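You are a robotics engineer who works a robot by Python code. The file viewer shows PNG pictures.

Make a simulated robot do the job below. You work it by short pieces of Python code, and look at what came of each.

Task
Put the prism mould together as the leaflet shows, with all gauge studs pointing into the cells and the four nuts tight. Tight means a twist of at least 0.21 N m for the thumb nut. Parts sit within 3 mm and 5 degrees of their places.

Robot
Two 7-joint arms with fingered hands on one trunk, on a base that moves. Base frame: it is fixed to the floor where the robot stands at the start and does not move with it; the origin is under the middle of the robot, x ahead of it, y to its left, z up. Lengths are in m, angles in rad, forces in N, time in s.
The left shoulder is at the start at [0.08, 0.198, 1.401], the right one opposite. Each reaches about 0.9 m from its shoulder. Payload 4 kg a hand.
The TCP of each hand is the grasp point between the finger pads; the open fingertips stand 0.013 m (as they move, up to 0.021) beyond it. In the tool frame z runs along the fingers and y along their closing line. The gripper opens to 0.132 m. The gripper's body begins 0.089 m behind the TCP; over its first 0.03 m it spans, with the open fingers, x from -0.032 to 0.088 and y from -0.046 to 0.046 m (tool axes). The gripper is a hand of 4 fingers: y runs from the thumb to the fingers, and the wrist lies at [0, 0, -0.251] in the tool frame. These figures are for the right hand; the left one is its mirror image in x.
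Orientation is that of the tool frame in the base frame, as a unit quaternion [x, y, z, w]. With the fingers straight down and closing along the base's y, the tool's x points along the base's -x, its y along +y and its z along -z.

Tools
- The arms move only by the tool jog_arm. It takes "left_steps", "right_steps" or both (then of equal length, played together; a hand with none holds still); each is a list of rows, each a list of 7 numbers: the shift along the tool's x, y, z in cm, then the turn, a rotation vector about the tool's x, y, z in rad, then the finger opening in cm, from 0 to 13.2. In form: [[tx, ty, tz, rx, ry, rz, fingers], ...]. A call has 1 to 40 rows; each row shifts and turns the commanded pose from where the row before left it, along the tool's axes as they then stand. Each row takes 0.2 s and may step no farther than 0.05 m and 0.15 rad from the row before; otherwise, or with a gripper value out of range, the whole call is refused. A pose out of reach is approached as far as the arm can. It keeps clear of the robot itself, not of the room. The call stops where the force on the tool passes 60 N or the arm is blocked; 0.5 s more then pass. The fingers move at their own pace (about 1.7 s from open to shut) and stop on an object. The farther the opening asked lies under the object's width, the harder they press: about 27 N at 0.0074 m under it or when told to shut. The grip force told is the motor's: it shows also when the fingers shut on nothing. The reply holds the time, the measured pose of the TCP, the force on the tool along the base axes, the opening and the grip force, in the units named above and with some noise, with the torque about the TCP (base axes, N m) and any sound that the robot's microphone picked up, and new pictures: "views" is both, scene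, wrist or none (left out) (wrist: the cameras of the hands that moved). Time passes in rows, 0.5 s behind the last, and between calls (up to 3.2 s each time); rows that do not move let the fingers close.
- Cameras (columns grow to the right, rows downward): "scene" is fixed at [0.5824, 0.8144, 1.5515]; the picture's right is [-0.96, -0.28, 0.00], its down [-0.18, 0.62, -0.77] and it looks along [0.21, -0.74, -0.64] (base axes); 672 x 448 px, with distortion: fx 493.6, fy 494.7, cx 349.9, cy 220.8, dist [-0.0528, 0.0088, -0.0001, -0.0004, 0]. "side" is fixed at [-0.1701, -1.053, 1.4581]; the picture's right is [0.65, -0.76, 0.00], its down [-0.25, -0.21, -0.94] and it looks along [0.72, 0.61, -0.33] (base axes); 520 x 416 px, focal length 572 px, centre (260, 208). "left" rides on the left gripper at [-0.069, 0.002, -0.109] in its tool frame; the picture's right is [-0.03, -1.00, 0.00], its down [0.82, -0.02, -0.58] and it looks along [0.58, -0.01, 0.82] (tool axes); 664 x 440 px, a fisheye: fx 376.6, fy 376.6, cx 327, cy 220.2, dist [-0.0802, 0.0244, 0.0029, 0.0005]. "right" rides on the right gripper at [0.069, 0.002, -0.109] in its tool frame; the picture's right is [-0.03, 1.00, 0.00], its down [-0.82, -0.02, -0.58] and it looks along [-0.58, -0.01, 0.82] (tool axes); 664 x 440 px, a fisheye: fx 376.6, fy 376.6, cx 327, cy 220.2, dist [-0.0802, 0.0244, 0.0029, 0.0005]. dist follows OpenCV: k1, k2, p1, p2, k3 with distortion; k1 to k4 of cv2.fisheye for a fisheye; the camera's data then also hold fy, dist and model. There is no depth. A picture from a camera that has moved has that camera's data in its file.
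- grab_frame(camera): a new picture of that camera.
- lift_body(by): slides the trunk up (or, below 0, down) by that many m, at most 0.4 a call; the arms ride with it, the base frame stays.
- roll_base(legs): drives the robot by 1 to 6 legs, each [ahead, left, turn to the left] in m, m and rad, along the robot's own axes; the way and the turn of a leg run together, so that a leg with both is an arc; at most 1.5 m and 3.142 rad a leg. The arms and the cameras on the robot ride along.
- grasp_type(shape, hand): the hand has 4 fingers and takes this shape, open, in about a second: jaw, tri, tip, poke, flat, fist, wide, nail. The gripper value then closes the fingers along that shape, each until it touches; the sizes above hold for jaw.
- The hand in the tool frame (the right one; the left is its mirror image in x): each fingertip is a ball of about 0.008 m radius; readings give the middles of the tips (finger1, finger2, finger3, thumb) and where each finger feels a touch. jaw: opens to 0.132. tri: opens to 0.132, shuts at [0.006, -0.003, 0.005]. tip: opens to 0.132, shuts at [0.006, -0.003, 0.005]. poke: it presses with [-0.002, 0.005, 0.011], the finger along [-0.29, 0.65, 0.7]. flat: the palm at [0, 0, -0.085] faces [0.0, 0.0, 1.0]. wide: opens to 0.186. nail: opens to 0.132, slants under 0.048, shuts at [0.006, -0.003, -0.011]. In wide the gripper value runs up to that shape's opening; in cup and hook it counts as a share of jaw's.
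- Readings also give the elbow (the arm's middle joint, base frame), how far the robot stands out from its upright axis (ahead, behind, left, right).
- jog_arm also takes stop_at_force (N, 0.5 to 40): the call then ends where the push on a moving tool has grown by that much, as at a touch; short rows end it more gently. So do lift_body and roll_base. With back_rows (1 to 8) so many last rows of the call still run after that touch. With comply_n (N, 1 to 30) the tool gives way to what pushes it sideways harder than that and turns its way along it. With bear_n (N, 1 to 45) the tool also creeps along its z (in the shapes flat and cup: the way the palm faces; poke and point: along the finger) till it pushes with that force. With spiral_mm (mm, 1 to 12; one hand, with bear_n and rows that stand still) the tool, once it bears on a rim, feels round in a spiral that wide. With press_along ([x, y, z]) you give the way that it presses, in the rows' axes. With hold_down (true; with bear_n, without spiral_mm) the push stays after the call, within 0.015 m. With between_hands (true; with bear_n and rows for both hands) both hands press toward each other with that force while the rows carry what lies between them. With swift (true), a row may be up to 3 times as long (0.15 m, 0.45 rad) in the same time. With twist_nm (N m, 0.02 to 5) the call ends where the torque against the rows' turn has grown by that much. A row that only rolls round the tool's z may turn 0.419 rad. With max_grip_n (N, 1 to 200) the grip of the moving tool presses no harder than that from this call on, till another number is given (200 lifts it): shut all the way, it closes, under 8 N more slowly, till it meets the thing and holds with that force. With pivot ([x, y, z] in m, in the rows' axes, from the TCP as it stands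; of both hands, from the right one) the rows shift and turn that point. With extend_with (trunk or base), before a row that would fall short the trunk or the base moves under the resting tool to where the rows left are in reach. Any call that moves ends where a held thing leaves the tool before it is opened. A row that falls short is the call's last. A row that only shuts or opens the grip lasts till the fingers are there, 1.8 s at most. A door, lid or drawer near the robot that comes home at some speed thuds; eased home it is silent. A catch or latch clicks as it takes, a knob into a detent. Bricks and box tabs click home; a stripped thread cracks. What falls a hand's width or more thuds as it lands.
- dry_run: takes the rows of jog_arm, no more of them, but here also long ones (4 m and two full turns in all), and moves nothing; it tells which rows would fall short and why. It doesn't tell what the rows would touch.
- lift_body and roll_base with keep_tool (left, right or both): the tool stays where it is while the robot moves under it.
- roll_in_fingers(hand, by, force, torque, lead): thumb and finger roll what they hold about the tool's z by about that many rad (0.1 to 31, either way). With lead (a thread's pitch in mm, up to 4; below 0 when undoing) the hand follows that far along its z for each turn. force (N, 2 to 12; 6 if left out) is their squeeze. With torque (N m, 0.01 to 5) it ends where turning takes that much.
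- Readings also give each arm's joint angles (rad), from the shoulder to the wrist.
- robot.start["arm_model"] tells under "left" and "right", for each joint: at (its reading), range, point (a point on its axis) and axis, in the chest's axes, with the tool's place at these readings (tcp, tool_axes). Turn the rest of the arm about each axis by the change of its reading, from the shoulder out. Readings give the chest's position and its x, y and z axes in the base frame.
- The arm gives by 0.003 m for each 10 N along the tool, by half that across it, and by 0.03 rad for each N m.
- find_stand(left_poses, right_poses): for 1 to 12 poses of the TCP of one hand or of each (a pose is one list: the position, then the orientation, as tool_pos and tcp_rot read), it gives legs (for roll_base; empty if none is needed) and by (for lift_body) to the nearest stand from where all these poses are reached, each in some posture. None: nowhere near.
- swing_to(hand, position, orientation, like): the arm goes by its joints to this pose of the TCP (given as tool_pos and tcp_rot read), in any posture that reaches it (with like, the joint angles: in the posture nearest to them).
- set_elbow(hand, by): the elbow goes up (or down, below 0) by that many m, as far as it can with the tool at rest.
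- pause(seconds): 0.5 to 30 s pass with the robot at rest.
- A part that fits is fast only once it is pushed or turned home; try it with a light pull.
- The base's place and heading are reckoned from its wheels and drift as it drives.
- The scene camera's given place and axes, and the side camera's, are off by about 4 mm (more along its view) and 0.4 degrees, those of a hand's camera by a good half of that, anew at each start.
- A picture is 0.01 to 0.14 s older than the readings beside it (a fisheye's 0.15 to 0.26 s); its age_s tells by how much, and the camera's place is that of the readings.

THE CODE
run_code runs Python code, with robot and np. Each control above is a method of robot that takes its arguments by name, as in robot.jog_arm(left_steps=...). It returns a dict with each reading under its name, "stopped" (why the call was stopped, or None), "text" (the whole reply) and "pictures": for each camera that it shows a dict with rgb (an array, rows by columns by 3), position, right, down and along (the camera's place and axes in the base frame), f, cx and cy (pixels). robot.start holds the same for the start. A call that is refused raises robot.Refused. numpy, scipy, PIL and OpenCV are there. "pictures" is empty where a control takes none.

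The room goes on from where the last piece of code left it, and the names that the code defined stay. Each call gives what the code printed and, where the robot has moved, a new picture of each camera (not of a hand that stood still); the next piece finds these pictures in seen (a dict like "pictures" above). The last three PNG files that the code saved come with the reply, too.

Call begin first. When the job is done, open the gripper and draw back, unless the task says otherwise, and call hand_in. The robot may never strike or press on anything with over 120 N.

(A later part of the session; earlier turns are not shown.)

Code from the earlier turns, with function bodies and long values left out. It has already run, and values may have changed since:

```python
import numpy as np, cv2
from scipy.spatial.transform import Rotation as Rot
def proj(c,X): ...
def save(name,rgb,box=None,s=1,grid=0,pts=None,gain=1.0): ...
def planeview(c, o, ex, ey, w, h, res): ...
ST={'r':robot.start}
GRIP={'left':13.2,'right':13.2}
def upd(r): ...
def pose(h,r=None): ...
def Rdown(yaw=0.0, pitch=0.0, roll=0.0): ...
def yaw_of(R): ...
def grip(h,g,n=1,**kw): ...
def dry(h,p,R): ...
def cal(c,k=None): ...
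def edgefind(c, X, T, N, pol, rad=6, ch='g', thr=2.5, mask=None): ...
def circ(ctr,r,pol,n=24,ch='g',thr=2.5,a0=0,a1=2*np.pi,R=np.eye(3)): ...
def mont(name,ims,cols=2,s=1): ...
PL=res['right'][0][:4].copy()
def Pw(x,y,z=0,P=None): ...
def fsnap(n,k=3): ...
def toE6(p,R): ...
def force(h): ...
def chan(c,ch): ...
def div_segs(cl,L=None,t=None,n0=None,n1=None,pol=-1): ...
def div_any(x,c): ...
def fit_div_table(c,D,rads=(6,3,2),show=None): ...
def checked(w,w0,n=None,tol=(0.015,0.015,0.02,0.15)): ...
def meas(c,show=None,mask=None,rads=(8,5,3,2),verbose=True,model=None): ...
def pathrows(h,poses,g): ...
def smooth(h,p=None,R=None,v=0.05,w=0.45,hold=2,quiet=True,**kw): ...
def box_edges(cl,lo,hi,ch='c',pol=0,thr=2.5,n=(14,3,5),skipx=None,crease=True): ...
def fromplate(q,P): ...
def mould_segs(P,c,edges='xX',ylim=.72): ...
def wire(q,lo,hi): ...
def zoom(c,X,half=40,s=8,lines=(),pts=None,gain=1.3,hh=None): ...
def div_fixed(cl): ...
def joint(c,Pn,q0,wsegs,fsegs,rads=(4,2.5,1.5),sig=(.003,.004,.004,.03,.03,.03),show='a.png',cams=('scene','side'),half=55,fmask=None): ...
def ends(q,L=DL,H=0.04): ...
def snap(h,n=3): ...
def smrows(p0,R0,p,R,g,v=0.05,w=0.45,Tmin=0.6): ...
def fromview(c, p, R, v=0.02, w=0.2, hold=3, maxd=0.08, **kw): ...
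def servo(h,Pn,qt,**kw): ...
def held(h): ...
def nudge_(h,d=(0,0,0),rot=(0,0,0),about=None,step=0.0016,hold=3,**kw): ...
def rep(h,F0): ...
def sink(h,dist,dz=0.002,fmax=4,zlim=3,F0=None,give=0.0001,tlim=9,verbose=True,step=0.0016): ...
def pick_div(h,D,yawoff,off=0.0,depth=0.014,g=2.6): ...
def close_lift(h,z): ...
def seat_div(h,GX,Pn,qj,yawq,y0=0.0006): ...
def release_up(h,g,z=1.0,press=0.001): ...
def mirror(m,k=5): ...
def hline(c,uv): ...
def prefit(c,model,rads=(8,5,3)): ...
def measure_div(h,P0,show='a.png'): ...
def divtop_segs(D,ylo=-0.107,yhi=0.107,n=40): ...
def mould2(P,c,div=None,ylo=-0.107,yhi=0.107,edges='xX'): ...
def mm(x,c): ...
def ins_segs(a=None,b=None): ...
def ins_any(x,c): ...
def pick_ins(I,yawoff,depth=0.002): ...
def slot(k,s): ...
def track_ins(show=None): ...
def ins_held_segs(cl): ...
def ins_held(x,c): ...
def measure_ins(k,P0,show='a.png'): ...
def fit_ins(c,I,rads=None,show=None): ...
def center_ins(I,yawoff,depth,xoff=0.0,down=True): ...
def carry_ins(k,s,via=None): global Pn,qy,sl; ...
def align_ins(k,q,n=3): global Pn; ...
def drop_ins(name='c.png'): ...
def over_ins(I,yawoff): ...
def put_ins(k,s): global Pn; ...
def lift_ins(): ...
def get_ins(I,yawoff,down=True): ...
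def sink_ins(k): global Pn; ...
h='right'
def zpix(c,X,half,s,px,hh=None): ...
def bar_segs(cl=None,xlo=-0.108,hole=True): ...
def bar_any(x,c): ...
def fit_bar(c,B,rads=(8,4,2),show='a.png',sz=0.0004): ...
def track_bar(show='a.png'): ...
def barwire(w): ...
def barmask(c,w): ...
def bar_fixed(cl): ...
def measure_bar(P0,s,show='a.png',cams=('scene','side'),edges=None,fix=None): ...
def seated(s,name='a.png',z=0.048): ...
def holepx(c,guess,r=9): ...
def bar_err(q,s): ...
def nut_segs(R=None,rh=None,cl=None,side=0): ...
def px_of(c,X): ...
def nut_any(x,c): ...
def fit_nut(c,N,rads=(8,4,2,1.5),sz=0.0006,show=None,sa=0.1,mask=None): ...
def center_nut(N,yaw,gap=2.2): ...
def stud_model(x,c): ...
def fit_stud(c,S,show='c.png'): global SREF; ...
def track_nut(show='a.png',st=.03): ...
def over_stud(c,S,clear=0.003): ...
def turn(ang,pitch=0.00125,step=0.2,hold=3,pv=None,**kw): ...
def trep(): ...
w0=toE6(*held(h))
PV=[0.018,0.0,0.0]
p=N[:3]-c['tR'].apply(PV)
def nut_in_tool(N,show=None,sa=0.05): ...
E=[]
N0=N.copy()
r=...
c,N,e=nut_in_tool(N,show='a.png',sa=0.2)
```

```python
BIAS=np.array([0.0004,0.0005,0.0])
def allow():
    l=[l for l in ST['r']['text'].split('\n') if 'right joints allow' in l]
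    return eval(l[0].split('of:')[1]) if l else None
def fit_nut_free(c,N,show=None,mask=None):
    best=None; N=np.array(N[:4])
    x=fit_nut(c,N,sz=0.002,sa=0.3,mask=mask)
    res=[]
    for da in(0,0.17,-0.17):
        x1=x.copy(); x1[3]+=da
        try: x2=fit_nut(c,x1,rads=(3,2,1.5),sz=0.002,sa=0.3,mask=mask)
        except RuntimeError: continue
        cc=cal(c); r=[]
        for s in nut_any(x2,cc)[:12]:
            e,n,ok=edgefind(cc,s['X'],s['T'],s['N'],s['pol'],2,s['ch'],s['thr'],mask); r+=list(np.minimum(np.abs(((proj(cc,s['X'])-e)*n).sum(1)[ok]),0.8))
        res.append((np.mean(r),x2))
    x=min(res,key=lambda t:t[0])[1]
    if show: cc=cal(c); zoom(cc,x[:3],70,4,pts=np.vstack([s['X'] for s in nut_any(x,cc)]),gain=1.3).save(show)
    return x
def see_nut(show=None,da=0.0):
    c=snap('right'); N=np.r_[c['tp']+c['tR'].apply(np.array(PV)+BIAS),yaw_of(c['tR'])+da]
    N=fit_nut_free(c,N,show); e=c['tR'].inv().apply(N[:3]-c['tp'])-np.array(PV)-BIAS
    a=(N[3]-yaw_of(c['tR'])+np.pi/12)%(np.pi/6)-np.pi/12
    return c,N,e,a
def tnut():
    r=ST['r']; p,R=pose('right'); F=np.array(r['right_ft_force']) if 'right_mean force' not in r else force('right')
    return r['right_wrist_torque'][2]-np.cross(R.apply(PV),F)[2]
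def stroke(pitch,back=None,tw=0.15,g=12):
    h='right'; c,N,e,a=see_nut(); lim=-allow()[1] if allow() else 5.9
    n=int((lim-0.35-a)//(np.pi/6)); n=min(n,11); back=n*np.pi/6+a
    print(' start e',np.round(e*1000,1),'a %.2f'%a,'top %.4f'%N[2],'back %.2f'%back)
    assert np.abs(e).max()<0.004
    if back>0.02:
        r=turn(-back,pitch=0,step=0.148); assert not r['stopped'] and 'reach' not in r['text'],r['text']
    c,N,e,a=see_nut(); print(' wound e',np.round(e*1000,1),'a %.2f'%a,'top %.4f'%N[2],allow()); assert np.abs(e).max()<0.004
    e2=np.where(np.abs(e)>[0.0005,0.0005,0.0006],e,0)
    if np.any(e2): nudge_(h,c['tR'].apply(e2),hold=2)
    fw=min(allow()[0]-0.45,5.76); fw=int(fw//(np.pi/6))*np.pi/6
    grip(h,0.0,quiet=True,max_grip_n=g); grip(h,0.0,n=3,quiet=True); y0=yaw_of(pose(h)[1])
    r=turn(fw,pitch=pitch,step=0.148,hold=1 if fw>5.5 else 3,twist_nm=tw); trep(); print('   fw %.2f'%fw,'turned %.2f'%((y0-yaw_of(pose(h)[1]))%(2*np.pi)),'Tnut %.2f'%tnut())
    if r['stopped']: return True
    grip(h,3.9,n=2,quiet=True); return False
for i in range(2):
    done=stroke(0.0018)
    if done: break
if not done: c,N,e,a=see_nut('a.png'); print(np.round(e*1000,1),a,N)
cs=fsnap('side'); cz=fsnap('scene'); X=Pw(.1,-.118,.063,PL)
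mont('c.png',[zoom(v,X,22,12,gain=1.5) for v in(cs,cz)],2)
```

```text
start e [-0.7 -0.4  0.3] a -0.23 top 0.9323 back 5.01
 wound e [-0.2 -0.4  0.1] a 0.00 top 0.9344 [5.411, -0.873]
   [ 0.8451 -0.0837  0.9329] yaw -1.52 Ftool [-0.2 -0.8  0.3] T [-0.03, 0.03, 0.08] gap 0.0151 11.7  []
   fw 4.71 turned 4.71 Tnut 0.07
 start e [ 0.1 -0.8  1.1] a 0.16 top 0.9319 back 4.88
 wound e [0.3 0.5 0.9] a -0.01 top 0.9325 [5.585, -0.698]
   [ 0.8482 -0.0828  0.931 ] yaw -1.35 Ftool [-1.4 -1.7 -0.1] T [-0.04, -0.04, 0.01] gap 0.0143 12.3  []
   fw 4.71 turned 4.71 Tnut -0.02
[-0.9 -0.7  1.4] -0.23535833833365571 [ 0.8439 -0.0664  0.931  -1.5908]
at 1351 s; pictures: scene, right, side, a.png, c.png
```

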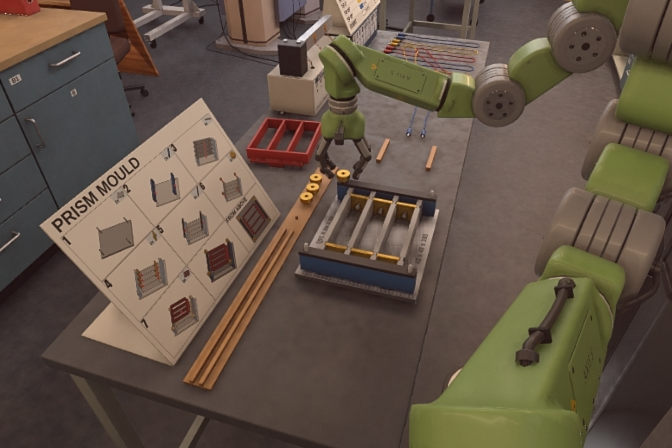

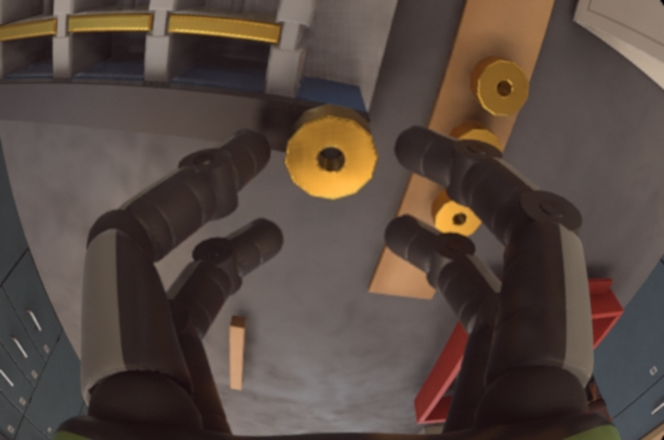

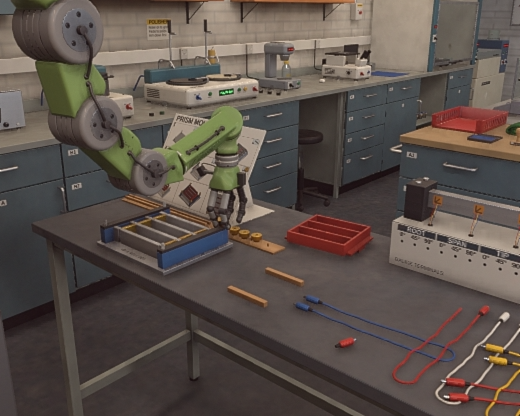

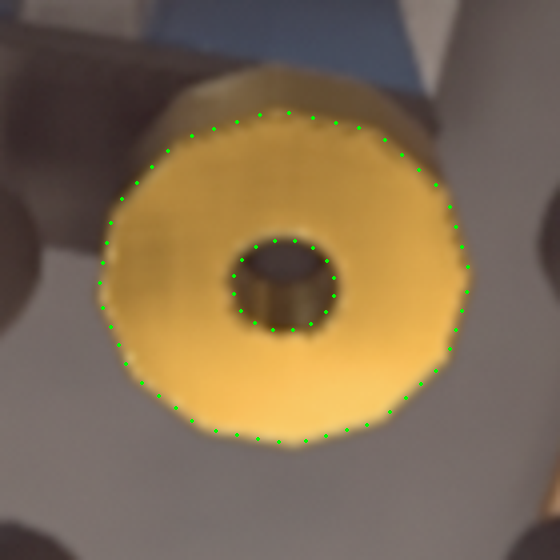

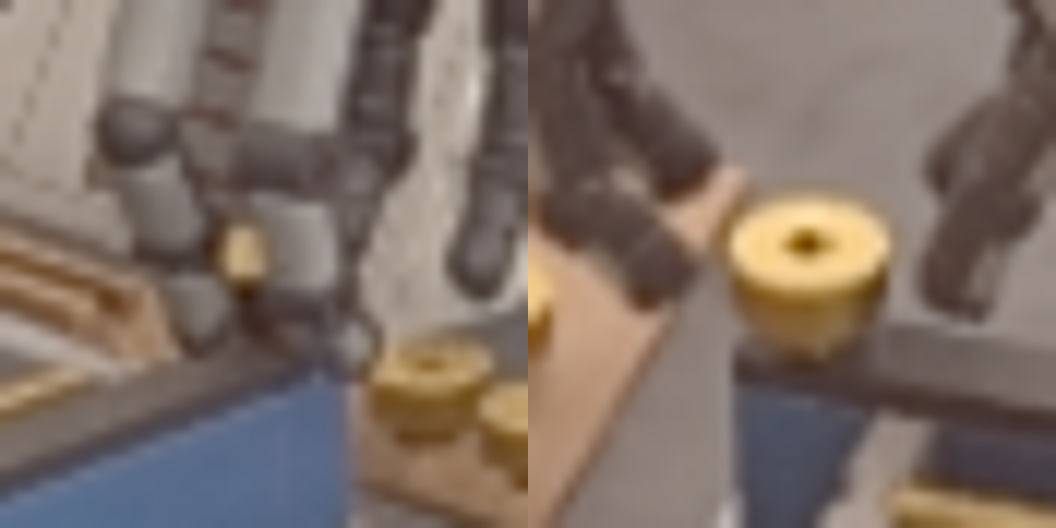

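```python
def stroke(pitch=0.00125,tw=0.13,g=12,step=0.148):
    h='right'; c,N,e,a=see_nut(); lim=-allow()[1] if allow() else 5.9
    n=int((lim-0.3-a)//(np.pi/6)); n=min(n,11); back=n*np.pi/6+a
    print(' start e',np.round(e*1000,1),'a %.2f'%a,'top %.4f'%N[2],'back %.2f'%back)
    assert np.abs(e).max()<0.004
    if back>0.02:
        r=turn(-back,pitch=0,step=0.148); assert not r['stopped'] and 'reach' not in r['text'],r['text']
    c,N,e,a=see_nut(); print(' wound e',np.round(e*1000,1),'a %.2f'%a,'top %.4f'%N[2],allow()); assert np.abs(e).max()<0.004
    e2=np.where(np.abs(e)>[0.0005,0.0005,0.0006],e,0)
    if np.any(e2): nudge_(h,c['tR'].apply(e2),hold=2)
    fw=min(allow()[0]-0.3,5.5,step*37)
    grip(h,0.0,quiet=True,max_grip_n=g); grip(h,0.0,n=3,quiet=True); y0=yaw_of(pose(h)[1])
    r=turn(fw,pitch=pitch,step=step,twist_nm=tw); trep(); print('   fw %.2f'%fw,'turned %.2f'%((y0-yaw_of(pose(h)[1]))%(2*np.pi)),'Tnut %.2f'%tnut())
    if r['stopped']: return True
    grip(h,3.9,n=2,quiet=True); return False
for i in range(3):
    done=stroke(step=0.148 if i==0 else 0.11)
    if done: break
if not done: c,N,e,a=see_nut('a.png'); print(np.round(e*1000,1),a,N)
else: print(ST['r']['stopped']); c=snap(h); save('a.png',c['rgb'],s=1.5,gain=1.3)
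cs=fsnap('side'); cz=fsnap('scene'); X=Pw(.1,-.118,.063,PL)
mont('c.png',[zoom(v,X,22,12,gain=1.5) for v in(cs,cz)],2)
```

```text
start e [-0.9 -0.7  1.3] a -0.24 top 0.9310 back 5.00
 wound e [-0.1 -0.3  1. ] a 0.01 top 0.9316 [5.76, -0.349]
   [ 0.8392 -0.0823  0.9315] yaw -1.81 Ftool [-1.1 -0.5 -0.3] T [-0.02, -0.01, 0.03] gap 0.0138 5.4  []
   fw 5.46 turned 5.46 Tnut 0.02
 start e [-0.7 -0.1  1.5] a -0.18 top 0.9292 back 5.05
 wound e [-0.5 -0.1  0.5] a -0.00 top 0.9310 [5.411, -0.873]
   [ 0.8559 -0.0794  0.9306] yaw -0.83 Ftool [-0.7  0.1 -0.1] T [-0.05, 0.01, -0.02] gap 0.0161 12.0  []
   fw 4.07 turned 4.07 Tnut -0.02
 start e [ 0.2 -0.   1.9] a 0.16 top 0.9297 back 4.35
 wound e [-0.2  0.2  2. ] a -0.00 top 0.9297 [5.76, -0.524]
   [ 0.8407 -0.0468  0.9277] yaw 1.75 Ftool [ 0.7 -0.6  0.7] T [0.03, -0.04, 0.12] gap 0.0143 12.0 stopped in row 17 (right hand): the torque grew by the amount asked; the commanded pose is []
   fw 4.07 turned 1.76 Tnut 0.11
stopped in row 17 (right hand): the torque grew by the amount asked; the commanded pose is now the measured one
at 1405 s; pictures: scene, right, side, a.png, c.png
```

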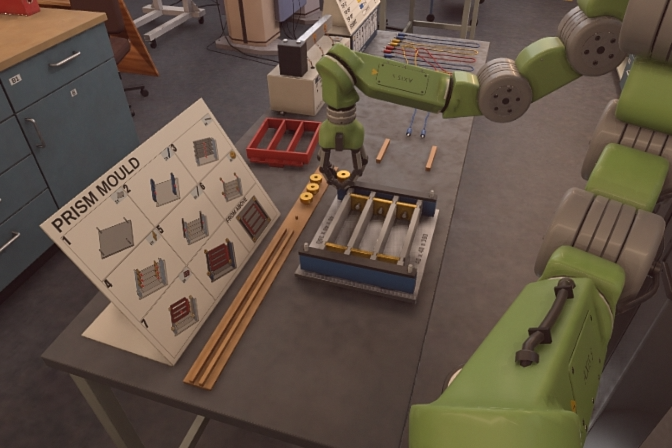

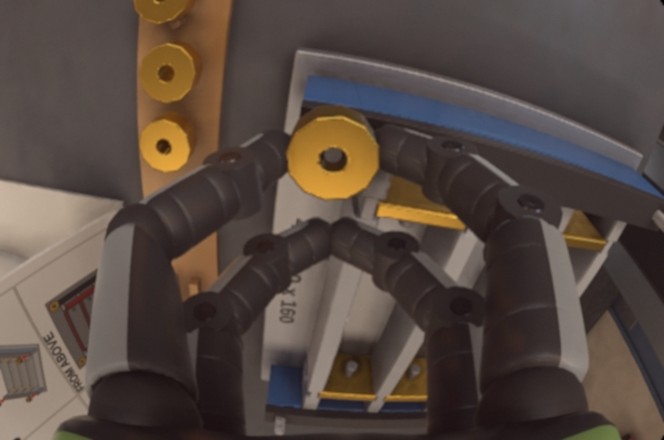

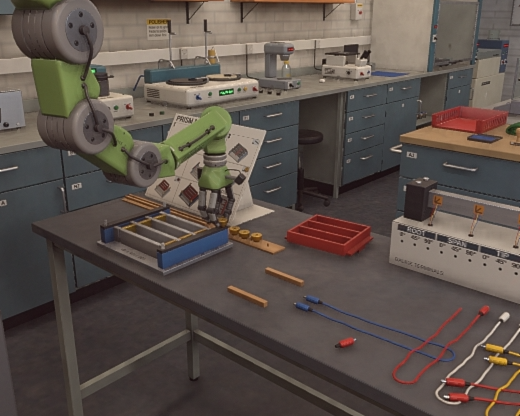

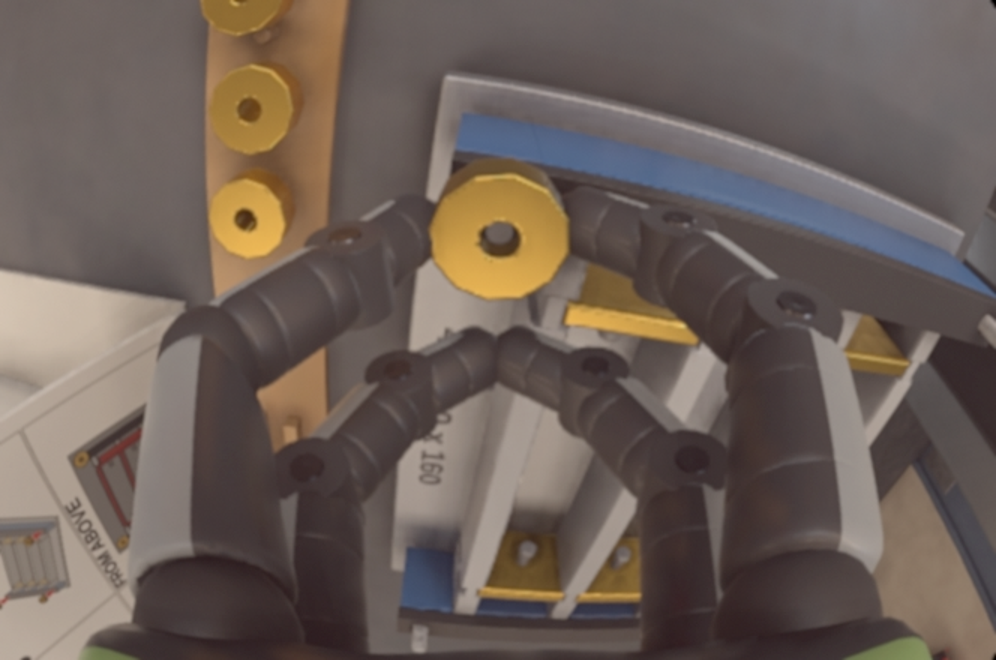

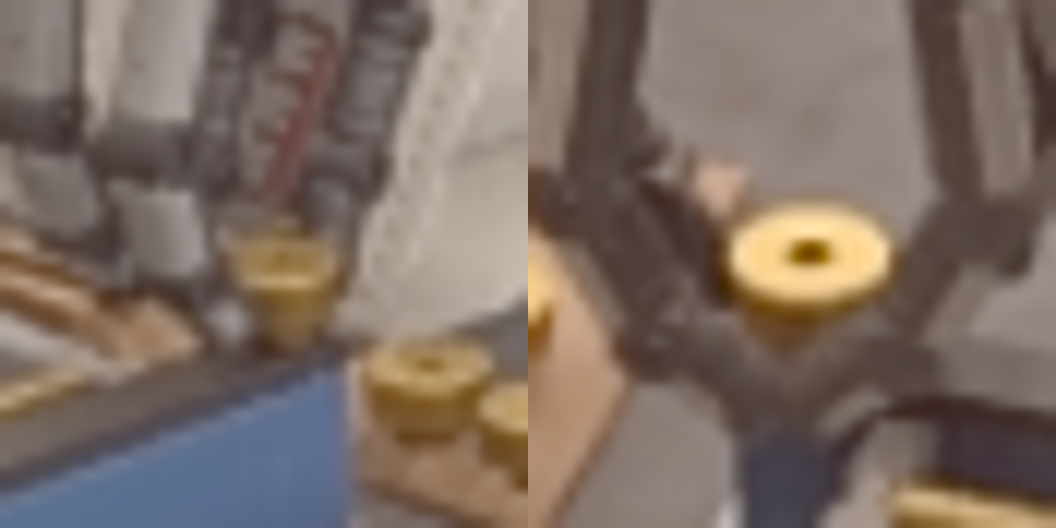

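```python
def tmean(n=4):
    T=[]
    for i in range(n):
        upd(robot.pause(seconds=0.5)); T.append(tnut())
    return np.mean(T)
def nut_angle(a0=0.0):
    c,N,e,a=see_nut(da=a0); return a,N,e
grip(h,0.0,quiet=True,max_grip_n=20); grip(h,0.0,n=2,quiet=True)
y0=yaw_of(pose(h)[1]); a,N,e=nut_angle(); print('T %.3f'%tmean(),'a %.3f'%a,ST['r']['right_finger_force'],np.round(e*1000,1))
for i in range(8):
    r=turn(0.05,step=0.025,hold=1); t0=tnut(); T=tmean(3); a,N,e=nut_angle(a)
    print('turn %.3f'%(y0-yaw_of(pose(h)[1])),'T0 %.2f T %.3f'%(t0,T),'a %.3f'%a,'grip',ST['r']['right_finger_force'],np.round(force(h),1),np.round(e*1000,1),ST['r']['right_touch'][0],ST['r']['right_touch'][3])
    if T>0.27: break
```

```text
T 0.173 a 0.055 20.5 [ 0.2  0.2 -0.8]
turn 0.043 T0 0.19 T 0.189 a 0.061 grip 20.0 [1.  1.7 0.1] [ 0.1  0.3 -0.9] [0.0185, 0.0142, 0.006] [0.0187, -0.0138, 0.0043]
turn 0.095 T0 0.15 T 0.208 a 0.067 grip 19.5 [ 1.5 -1.5  0.1] [ 0.3  0.1 -0.8] [0.0174, 0.0146, 0.0047] [0.0189, -0.0139, 0.0045]
turn 0.139 T0 0.19 T 0.225 a 0.063 grip 19.9 [0.2 1.  0.1] [ 0.1  0.2 -0.8] [0.0179, 0.0137, 0.0046] [0.0186, -0.0135, 0.0049]
turn 0.193 T0 0.20 T 0.202 a 0.074 grip 19.9 [ 1.6  2.  -0. ] [-0.   0.1 -0.8] [0.0177, 0.0135, 0.0051] [0.0185, -0.0142, 0.005]
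turn 0.244 T0 0.29 T 0.245 a 0.075 grip 20.3 [0.6 0.7 0.4] [ 0.1  0.2 -0.7] [0.0171, 0.0143, 0.0047] [0.0187, -0.0142, 0.0055]
turn 0.289 T0 0.21 T 0.254 a 0.072 grip 20.2 [-0.1  0.7  0.1] [ 0.   0.2 -0.7] [0.0166, 0.0154, 0.0051] [0.0193, -0.0133, 0.0055]
turn 0.343 T0 0.25 T 0.244 a 0.079 grip 20.2 [2.1 1.7 0.1] [-0.1 -0.  -0.5] [0.0173, 0.0143, 0.0054] [0.019, -0.0142, 0.005]
turn 0.392 T0 0.27 T 0.285 a 0.084 grip 20.2 [0.3 0.4 0.2] [ 0.1  0.1 -0.7] [0.0168, 0.0148, 0.0056] [0.0184, -0.0139, 0.0051]
at 1430 s; pictures: scene, right, side
```

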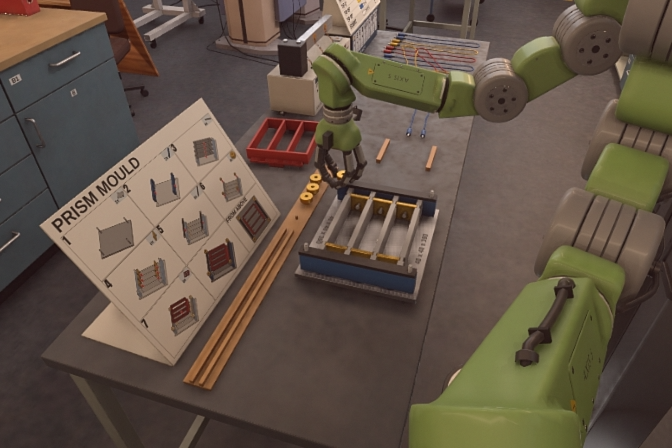

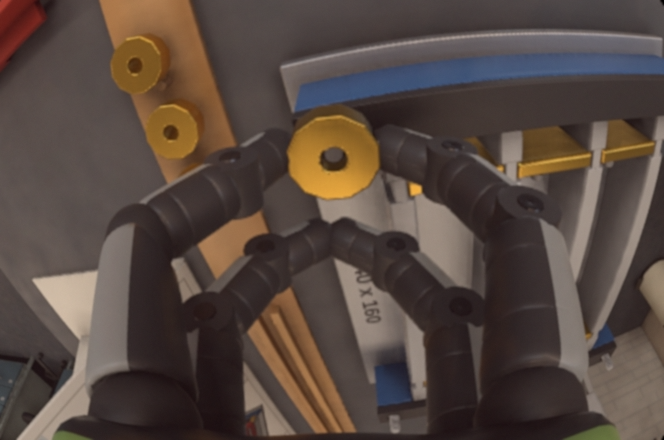

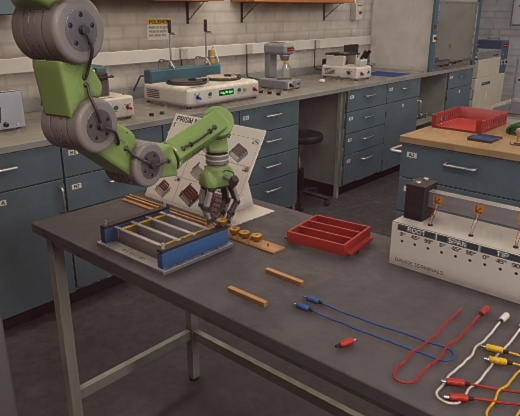

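```python
for i in range(2):
    r=turn(0.08,step=0.025,hold=1); T=tmean(6); a,N,e=nut_angle(a)
    print('turn %.3f'%(y0-yaw_of(pose(h)[1])),'T %.3f'%T,'a %.3f'%a,'grip',ST['r']['right_finger_force'],np.round(force(h),1),N, [l for l in r['text'].split('\n') if 'sound' in l.lower()])
    if T>0.305: break
Nt=N.copy()
grip(h,3.9,n=3,quiet=True); c,N,e,a=see_nut('a.png'); print('released',N,'angle change %.3f'%((N[3]-Nt[3]+np.pi/12)%(np.pi/6)-np.pi/12))
NUTS={(1,-1):N.copy()}
r=nudge_(h,[0,0,0.03],step=0.005,stop_at_force=3); p0,R0=pose(h); smooth(h,[p0[0]+0.02,p0[1]-0.02,0.98],v=0.06)
def nut_check(sx,sy,name='c.png'):
    ims=[]
    for n in('side','scene'):
        v=fsnap(n); X=Pw(sx*.1,sy*.118,.048,PL)
        ims.append(zoom(v,X+[0,0,.01],20,12,gain=1.5,pts=np.vstack([circ(X+[0,0,z],r,0,20)['X'] for z,r in[(0,.008),(.018,.015)]])))
    mont(name,ims,2)
nut_check(1,-1)
```

```text
turn 0.468 T 0.286 a 0.095 grip 20.0 [-0.1 -2.1  0. ] [ 0.8437 -0.0646  0.9297  1.3825] []
turn 0.554 T 0.184 a 0.056 grip 20.5 [ 1.   0.8 -0.3] [ 0.8432 -0.0648  0.9296  1.2561] []
released [ 0.8421 -0.0651  0.9299  1.2494] angle change -0.007
at 1444 s; pictures: scene, right, side, a.png, c.png
```

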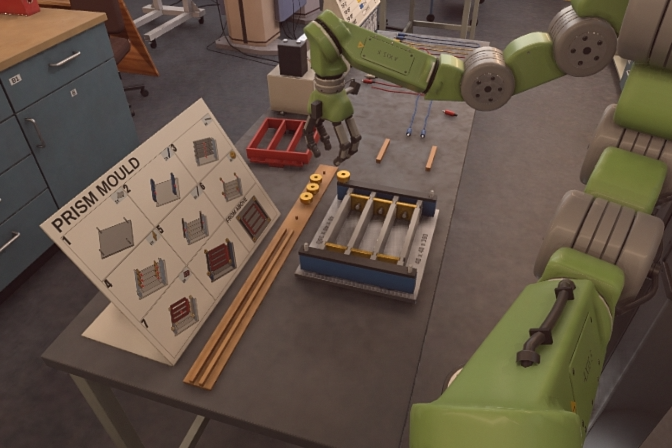

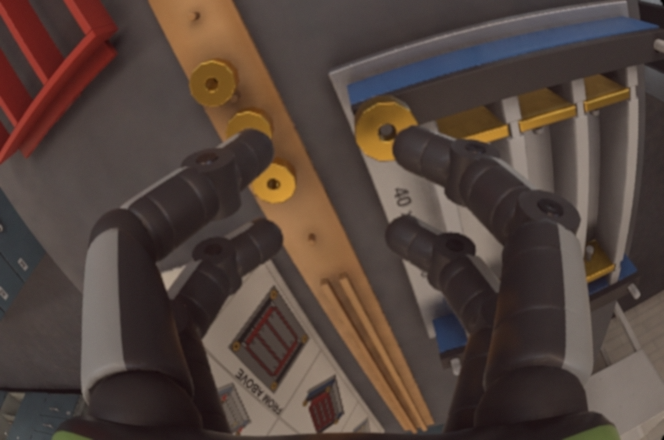

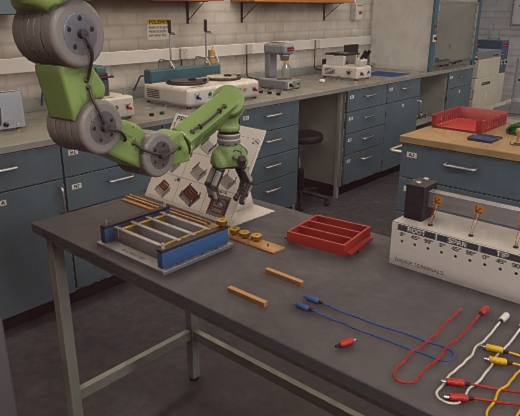

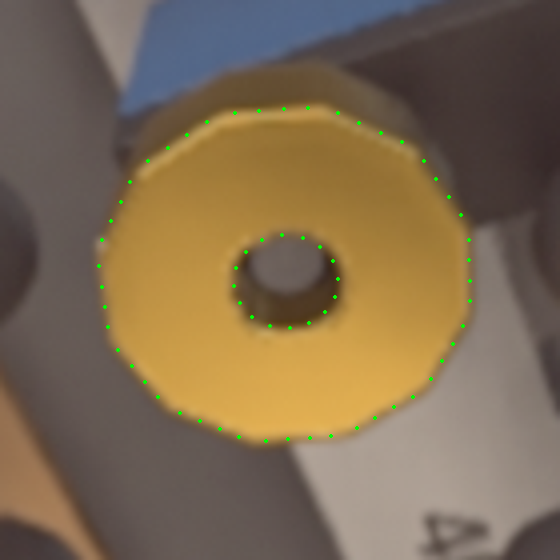

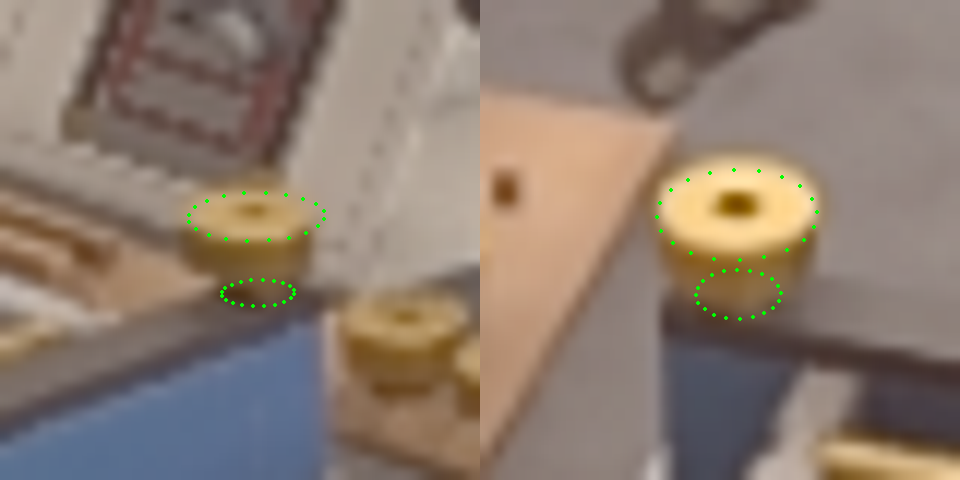

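```python
LOG=[]
def upd(r):
    ST['r']=r
    for l in r['text'].split('\n'):
        k=l.split(':')[0]
        if not l.strip() or k.startswith(('left_','right_','left joints','right joints','stopped')) or k in ('t','trunk travel left (down, up)','robot x, y, heading','stands out','chest position','chest axes'): continue
        LOG.append((r['t'],l)); print('  !!',r['t'],l[:200])
    return r
def goto_nut(N,yaw):
    h='right'; R=Rdown(yaw); p=np.array(N[:3])-R.apply(PV)
    if abs(GRIP[h]-3.9)>0.01: grip(h,3.9,quiet=True)
    smooth(h,p+[0,0,0.025],R,v=0.06,hold=2)
    c=snap(h); N=fit_nut_free(c,N); p=N[:3]-R.apply(np.array(PV)+BIAS); fromview(c,p+[0,0,0.016],R,hold=1)
    r=nudge_(h,[0,0,-0.016],step=0.004,stop_at_force=3); assert not r['stopped']
    for i in range(2):
        c,N,e,a=see_nut(da=N[3]-yaw); print('  at nut e',np.round(e*1000,1),'a %.3f'%a); assert np.abs(e).max()<0.004
        if np.abs(e).max()<0.0006 and abs(a)<0.03: break
        nudge_(h,c['tR'].apply(e),hold=1)
        if abs(a)>0.02: turn(-a,pitch=0,step=0.1)
        yaw=yaw_of(pose(h)[1])
    return N
N=goto_nut(NUTS[(1,-1)],1.249)
c,N1,e,a=see_nut(); print(N1)
grip(h,0.0,quiet=True,max_grip_n=20); grip(h,0.0,n=3,quiet=True)
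y0=yaw_of(pose(h)[1]); a,N,e=nut_angle(); print('T %.3f'%tmean(),'a %.3f'%a,N)
for i in range(6):
    r=turn(0.025,step=0.025,hold=1); T=tmean(4); a,N,e=nut_angle(a)
    print('turn %.3f'%(y0-yaw_of(pose(h)[1])),'T %.3f'%T,'a %.3f'%a,'nut moved %.3f'%(N1[3]-N[3]),'grip',ST['r']['right_finger_force'],np.round(force(h),1))
    if T>0.25 or N1[3]-N[3]>0.04: break
```

```text
at nut e [-0.7  0.3 -0. ] a -0.003
  at nut e [-0.7  0.5  0.1] a -0.004
[ 0.8427 -0.0658  0.9305  1.2497]
T 0.049 a -0.004 [ 0.8436 -0.0656  0.9306  1.2543]
turn 0.022 T 0.107 a 0.011 nut moved 0.004 grip 20.0 [ 0.8 -2.5  0.2]
turn 0.050 T 0.143 a 0.025 nut moved 0.020 grip 20.3 [ 0.  -3.   0.1]
turn 0.073 T 0.130 a 0.034 nut moved 0.031 grip 19.5 [ 0.2 -0.6 -0.2]
turn 0.099 T 0.159 a 0.031 nut moved 0.059 grip 20.5 [-0.2  0.3 -0.1]
at 1465 s; pictures: scene, right, side
```

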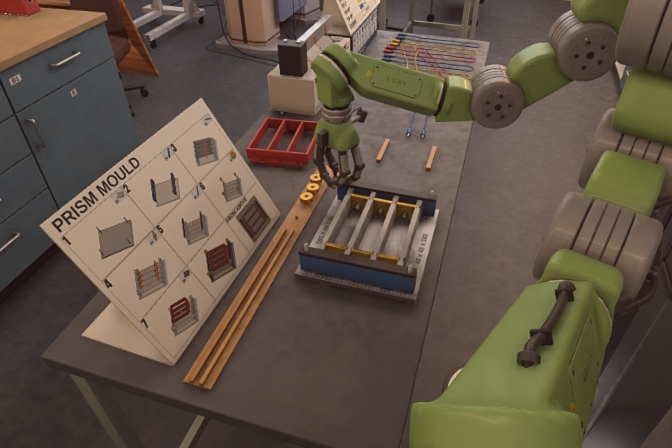

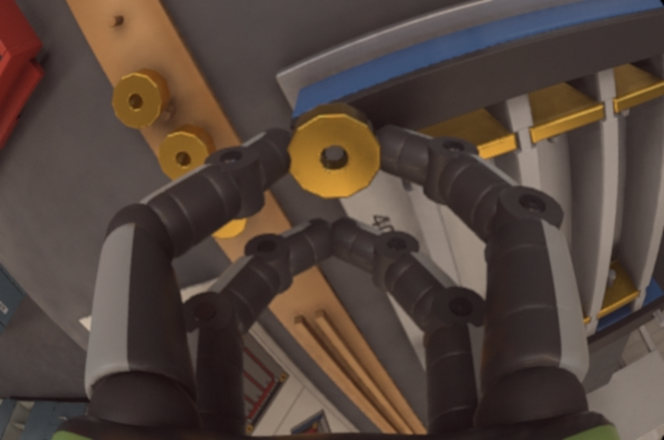

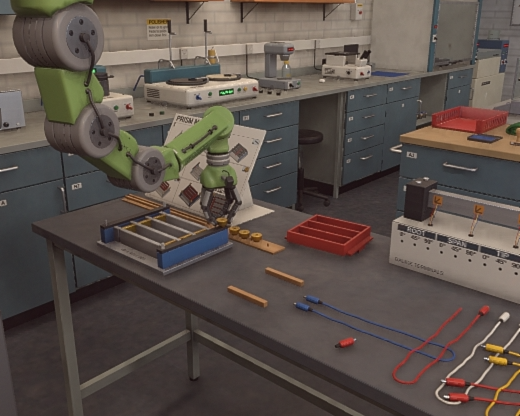

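```python
for i in range(12):
    r=turn(0.05,step=0.025,hold=1); t0=tnut(); T=tmean(4); a,N,e=nut_angle(a)
    print('turn %.3f'%(y0-yaw_of(pose(h)[1])),'T0 %.2f T %.3f'%(t0,T),'a %.3f'%a,'nut moved %.3f'%(N1[3]-N[3]),'top %.4f ez %.1f'%(N[2],e[2]*1000),'grip',ST['r']['right_finger_force'],np.round(force(h),1))
    if T>0.245 or a>0.08: break
print(list(ST['r'].keys()))
c,N,e,a=see_nut('a.png',da=a)
```

```text
turn 0.147 T0 0.21 T 0.179 a 0.044 nut moved 0.096 top 0.9298 ez -1.0 grip 20.4 [-0.5  0.2 -0. ]
turn 0.196 T0 0.26 T 0.193 a 0.043 nut moved 0.145 top 0.9296 ez -0.9 grip 20.1 [ 0.4 -2.4 -0.1]
turn 0.246 T0 0.23 T 0.218 a 0.055 nut moved 0.184 top 0.9302 ez -1.0 grip 19.9 [-0.1 -2.2  0.1]
turn 0.297 T0 0.24 T 0.222 a 0.066 nut moved 0.222 top 0.9305 ez -0.8 grip 19.8 [ 0.  -2.1 -0.1]
turn 0.346 T0 0.31 T 0.275 a 0.093 nut moved 0.247 top 0.9300 ez -0.8 grip 20.1 [-0.7 -0.1  0.4]
['stopped', 'text', 't', 'left_tool_pos', 'left_tcp_rot', 'left_ft_force', 'left_mean force', 'left_wrist_torque', 'left_finger_gap', 'left_finger_force', 'left_shape', 'left_fingertips', 'left_joint angles', 'left_elbow', 'right_tool_pos', 'right_tcp_rot', 'right_ft_force', 'right_mean force', 'right_wrist_torque', 'right_finger_gap', 'right_finger_force', 'right_shape', 'right_fingertips', 'right_touch', 'right_joint angles', 'right_elbow', 'trunk travel left (down, up)', 'robot x, y, heading', 'stands out', 'chest position', 'chest axes', 'pictures']
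at 1481 s; pictures: scene, right, side, a.png
```

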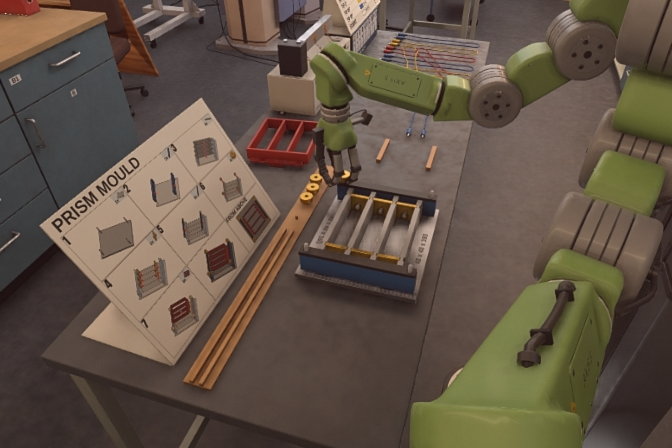

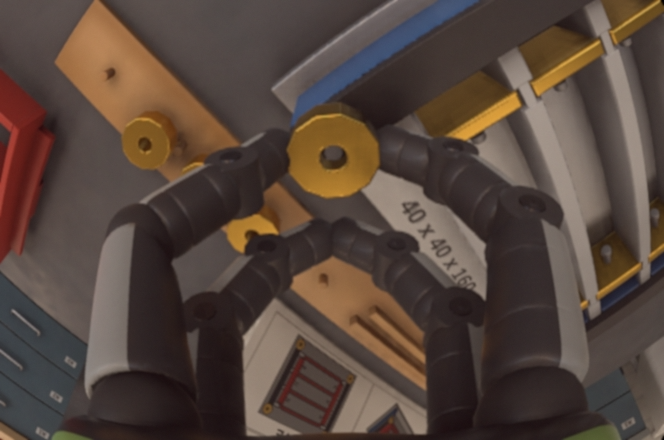

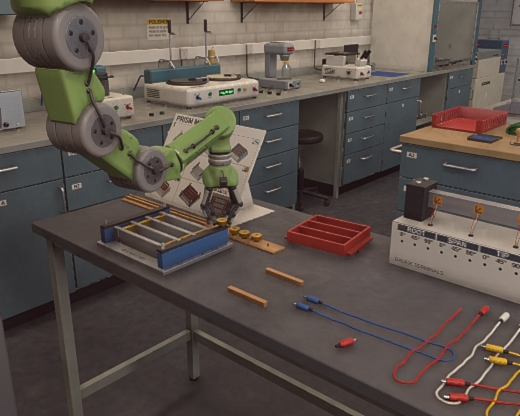

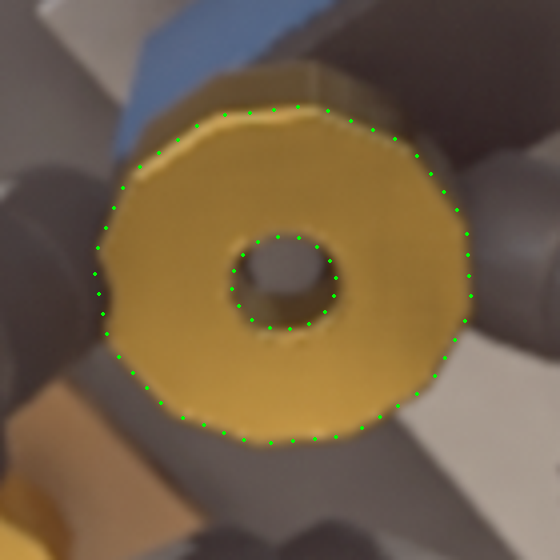

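```python
for i in range(5):
    r=turn(0.05,step=0.025,hold=1); t0=tnut(); T=tmean(5); a,N,e=nut_angle(a)
    print('turn %.3f'%(y0-yaw_of(pose(h)[1])),'T0 %.2f T %.3f'%(t0,T),'a %.3f'%a,'nut moved %.3f'%(N1[3]-N[3]),'top %.4f ez %.1f'%(N[2],e[2]*1000),'grip',ST['r']['right_finger_force'],np.round(force(h),1))
    if T>0.33 or a>0.16: break
print('later T %.3f'%tmean(8)); a,N,e=nut_angle(a); print(a,N1[3]-N[3])
```

```text
turn 0.395 T0 0.35 T 0.387 a 0.115 nut moved 0.274 top 0.9305 ez -1.0 grip 20.6 [-0.1  0.6 -0.2]
later T 0.376
0.11631106321892859 0.2719573808079817
at 1489 s; pictures: scene, side
```

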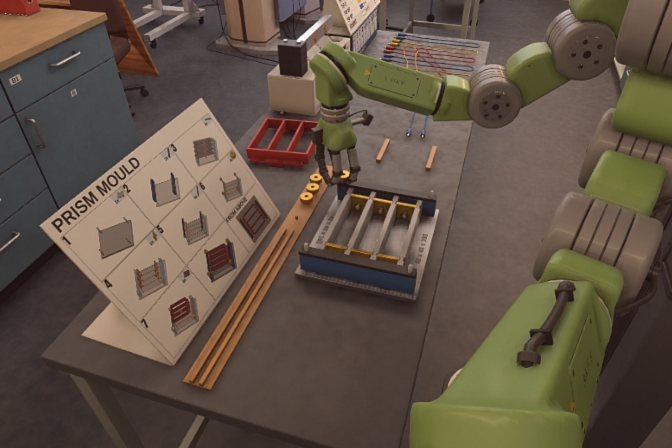

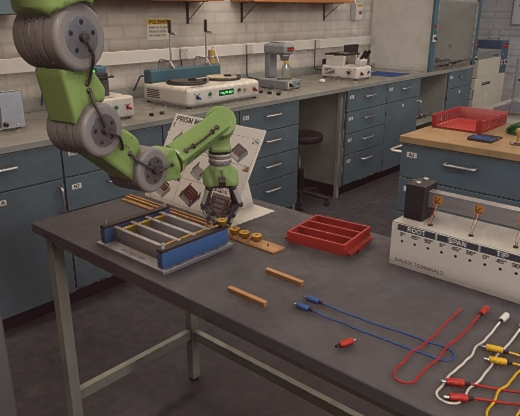

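```python
Nt=N.copy(); turn(-0.06,pitch=0,step=0.03,hold=1)
grip(h,3.9,n=3,quiet=True); c,N,e,a=see_nut(); print('released',N,'angle change %.3f'%((N[3]-Nt[3]+np.pi/12)%(np.pi/6)-np.pi/12)); NUTS[(1,-1)]=N.copy()
r=nudge_(h,[0,0,0.03],step=0.005,stop_at_force=3); grip(h,9.0,quiet=True)
smooth(h,[0.843,-0.15,0.965],Rdown(np.pi/2),v=0.07)
R=Rot.from_euler('x',0.55)*Rdown(np.pi/2); print(R.apply([0,0,1]),R.apply([0.069,0,-0.109]),R.apply([-0.58,0,0.82]))
dry(h,[0.843,-0.135,0.90],R)
```

```text
released [ 0.8434 -0.0654  0.931   0.9943] angle change 0.017
[ 0.      0.5227 -0.8525] [-0.     -0.1158  0.0569] [ 0.      0.9231 -0.3959]
every row is in reach
right fingertips at the last pose, as now bent (base frame): [[0.79, -0.147, 0.887], [0.789, -0.117, 0.906], [0.895, -0.117, 0.906], [0.895, -0.148, 0.886]]
at 1497 s; pictures: scene, right, side
```

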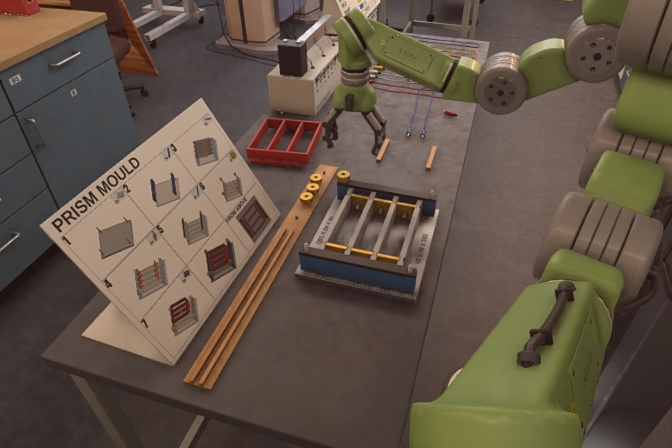

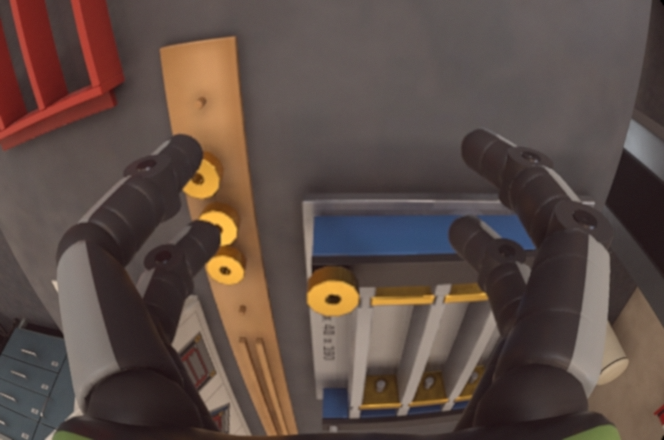

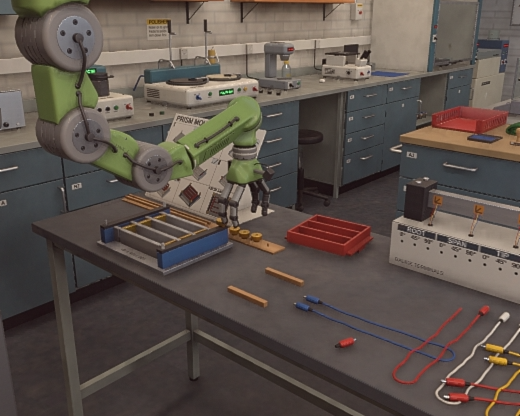

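```python
smooth(h,[0.83,-0.135,0.95],R,v=0.05,w=0.35,hold=0); smooth(h,[0.83,-0.122,0.912],R,v=0.04,hold=4)
c=snap(h,n=5); cc=cal(c); save('b.png',c['rgb'],s=1.6,gain=1.5)
X=np.r_[NUTS[(1,-1)][:2],0.9105]
zoom(cc,X,70,7,hh=55,gain=1.8).save('a.png')
# rectified view of the wall's outer face
o=np.array([0.72,-0.0745,0.945]); rgb=planeview(cc,[0.865,-0.0755,0.94],[-1,0.015,0],[0,0,-1],0.12,0.085,0.0001)
save('c.png',rgb,gain=1.8,grid=50)
```

```text
at 1501 s; pictures: scene, right, side, b.png, a.png, c.png
```

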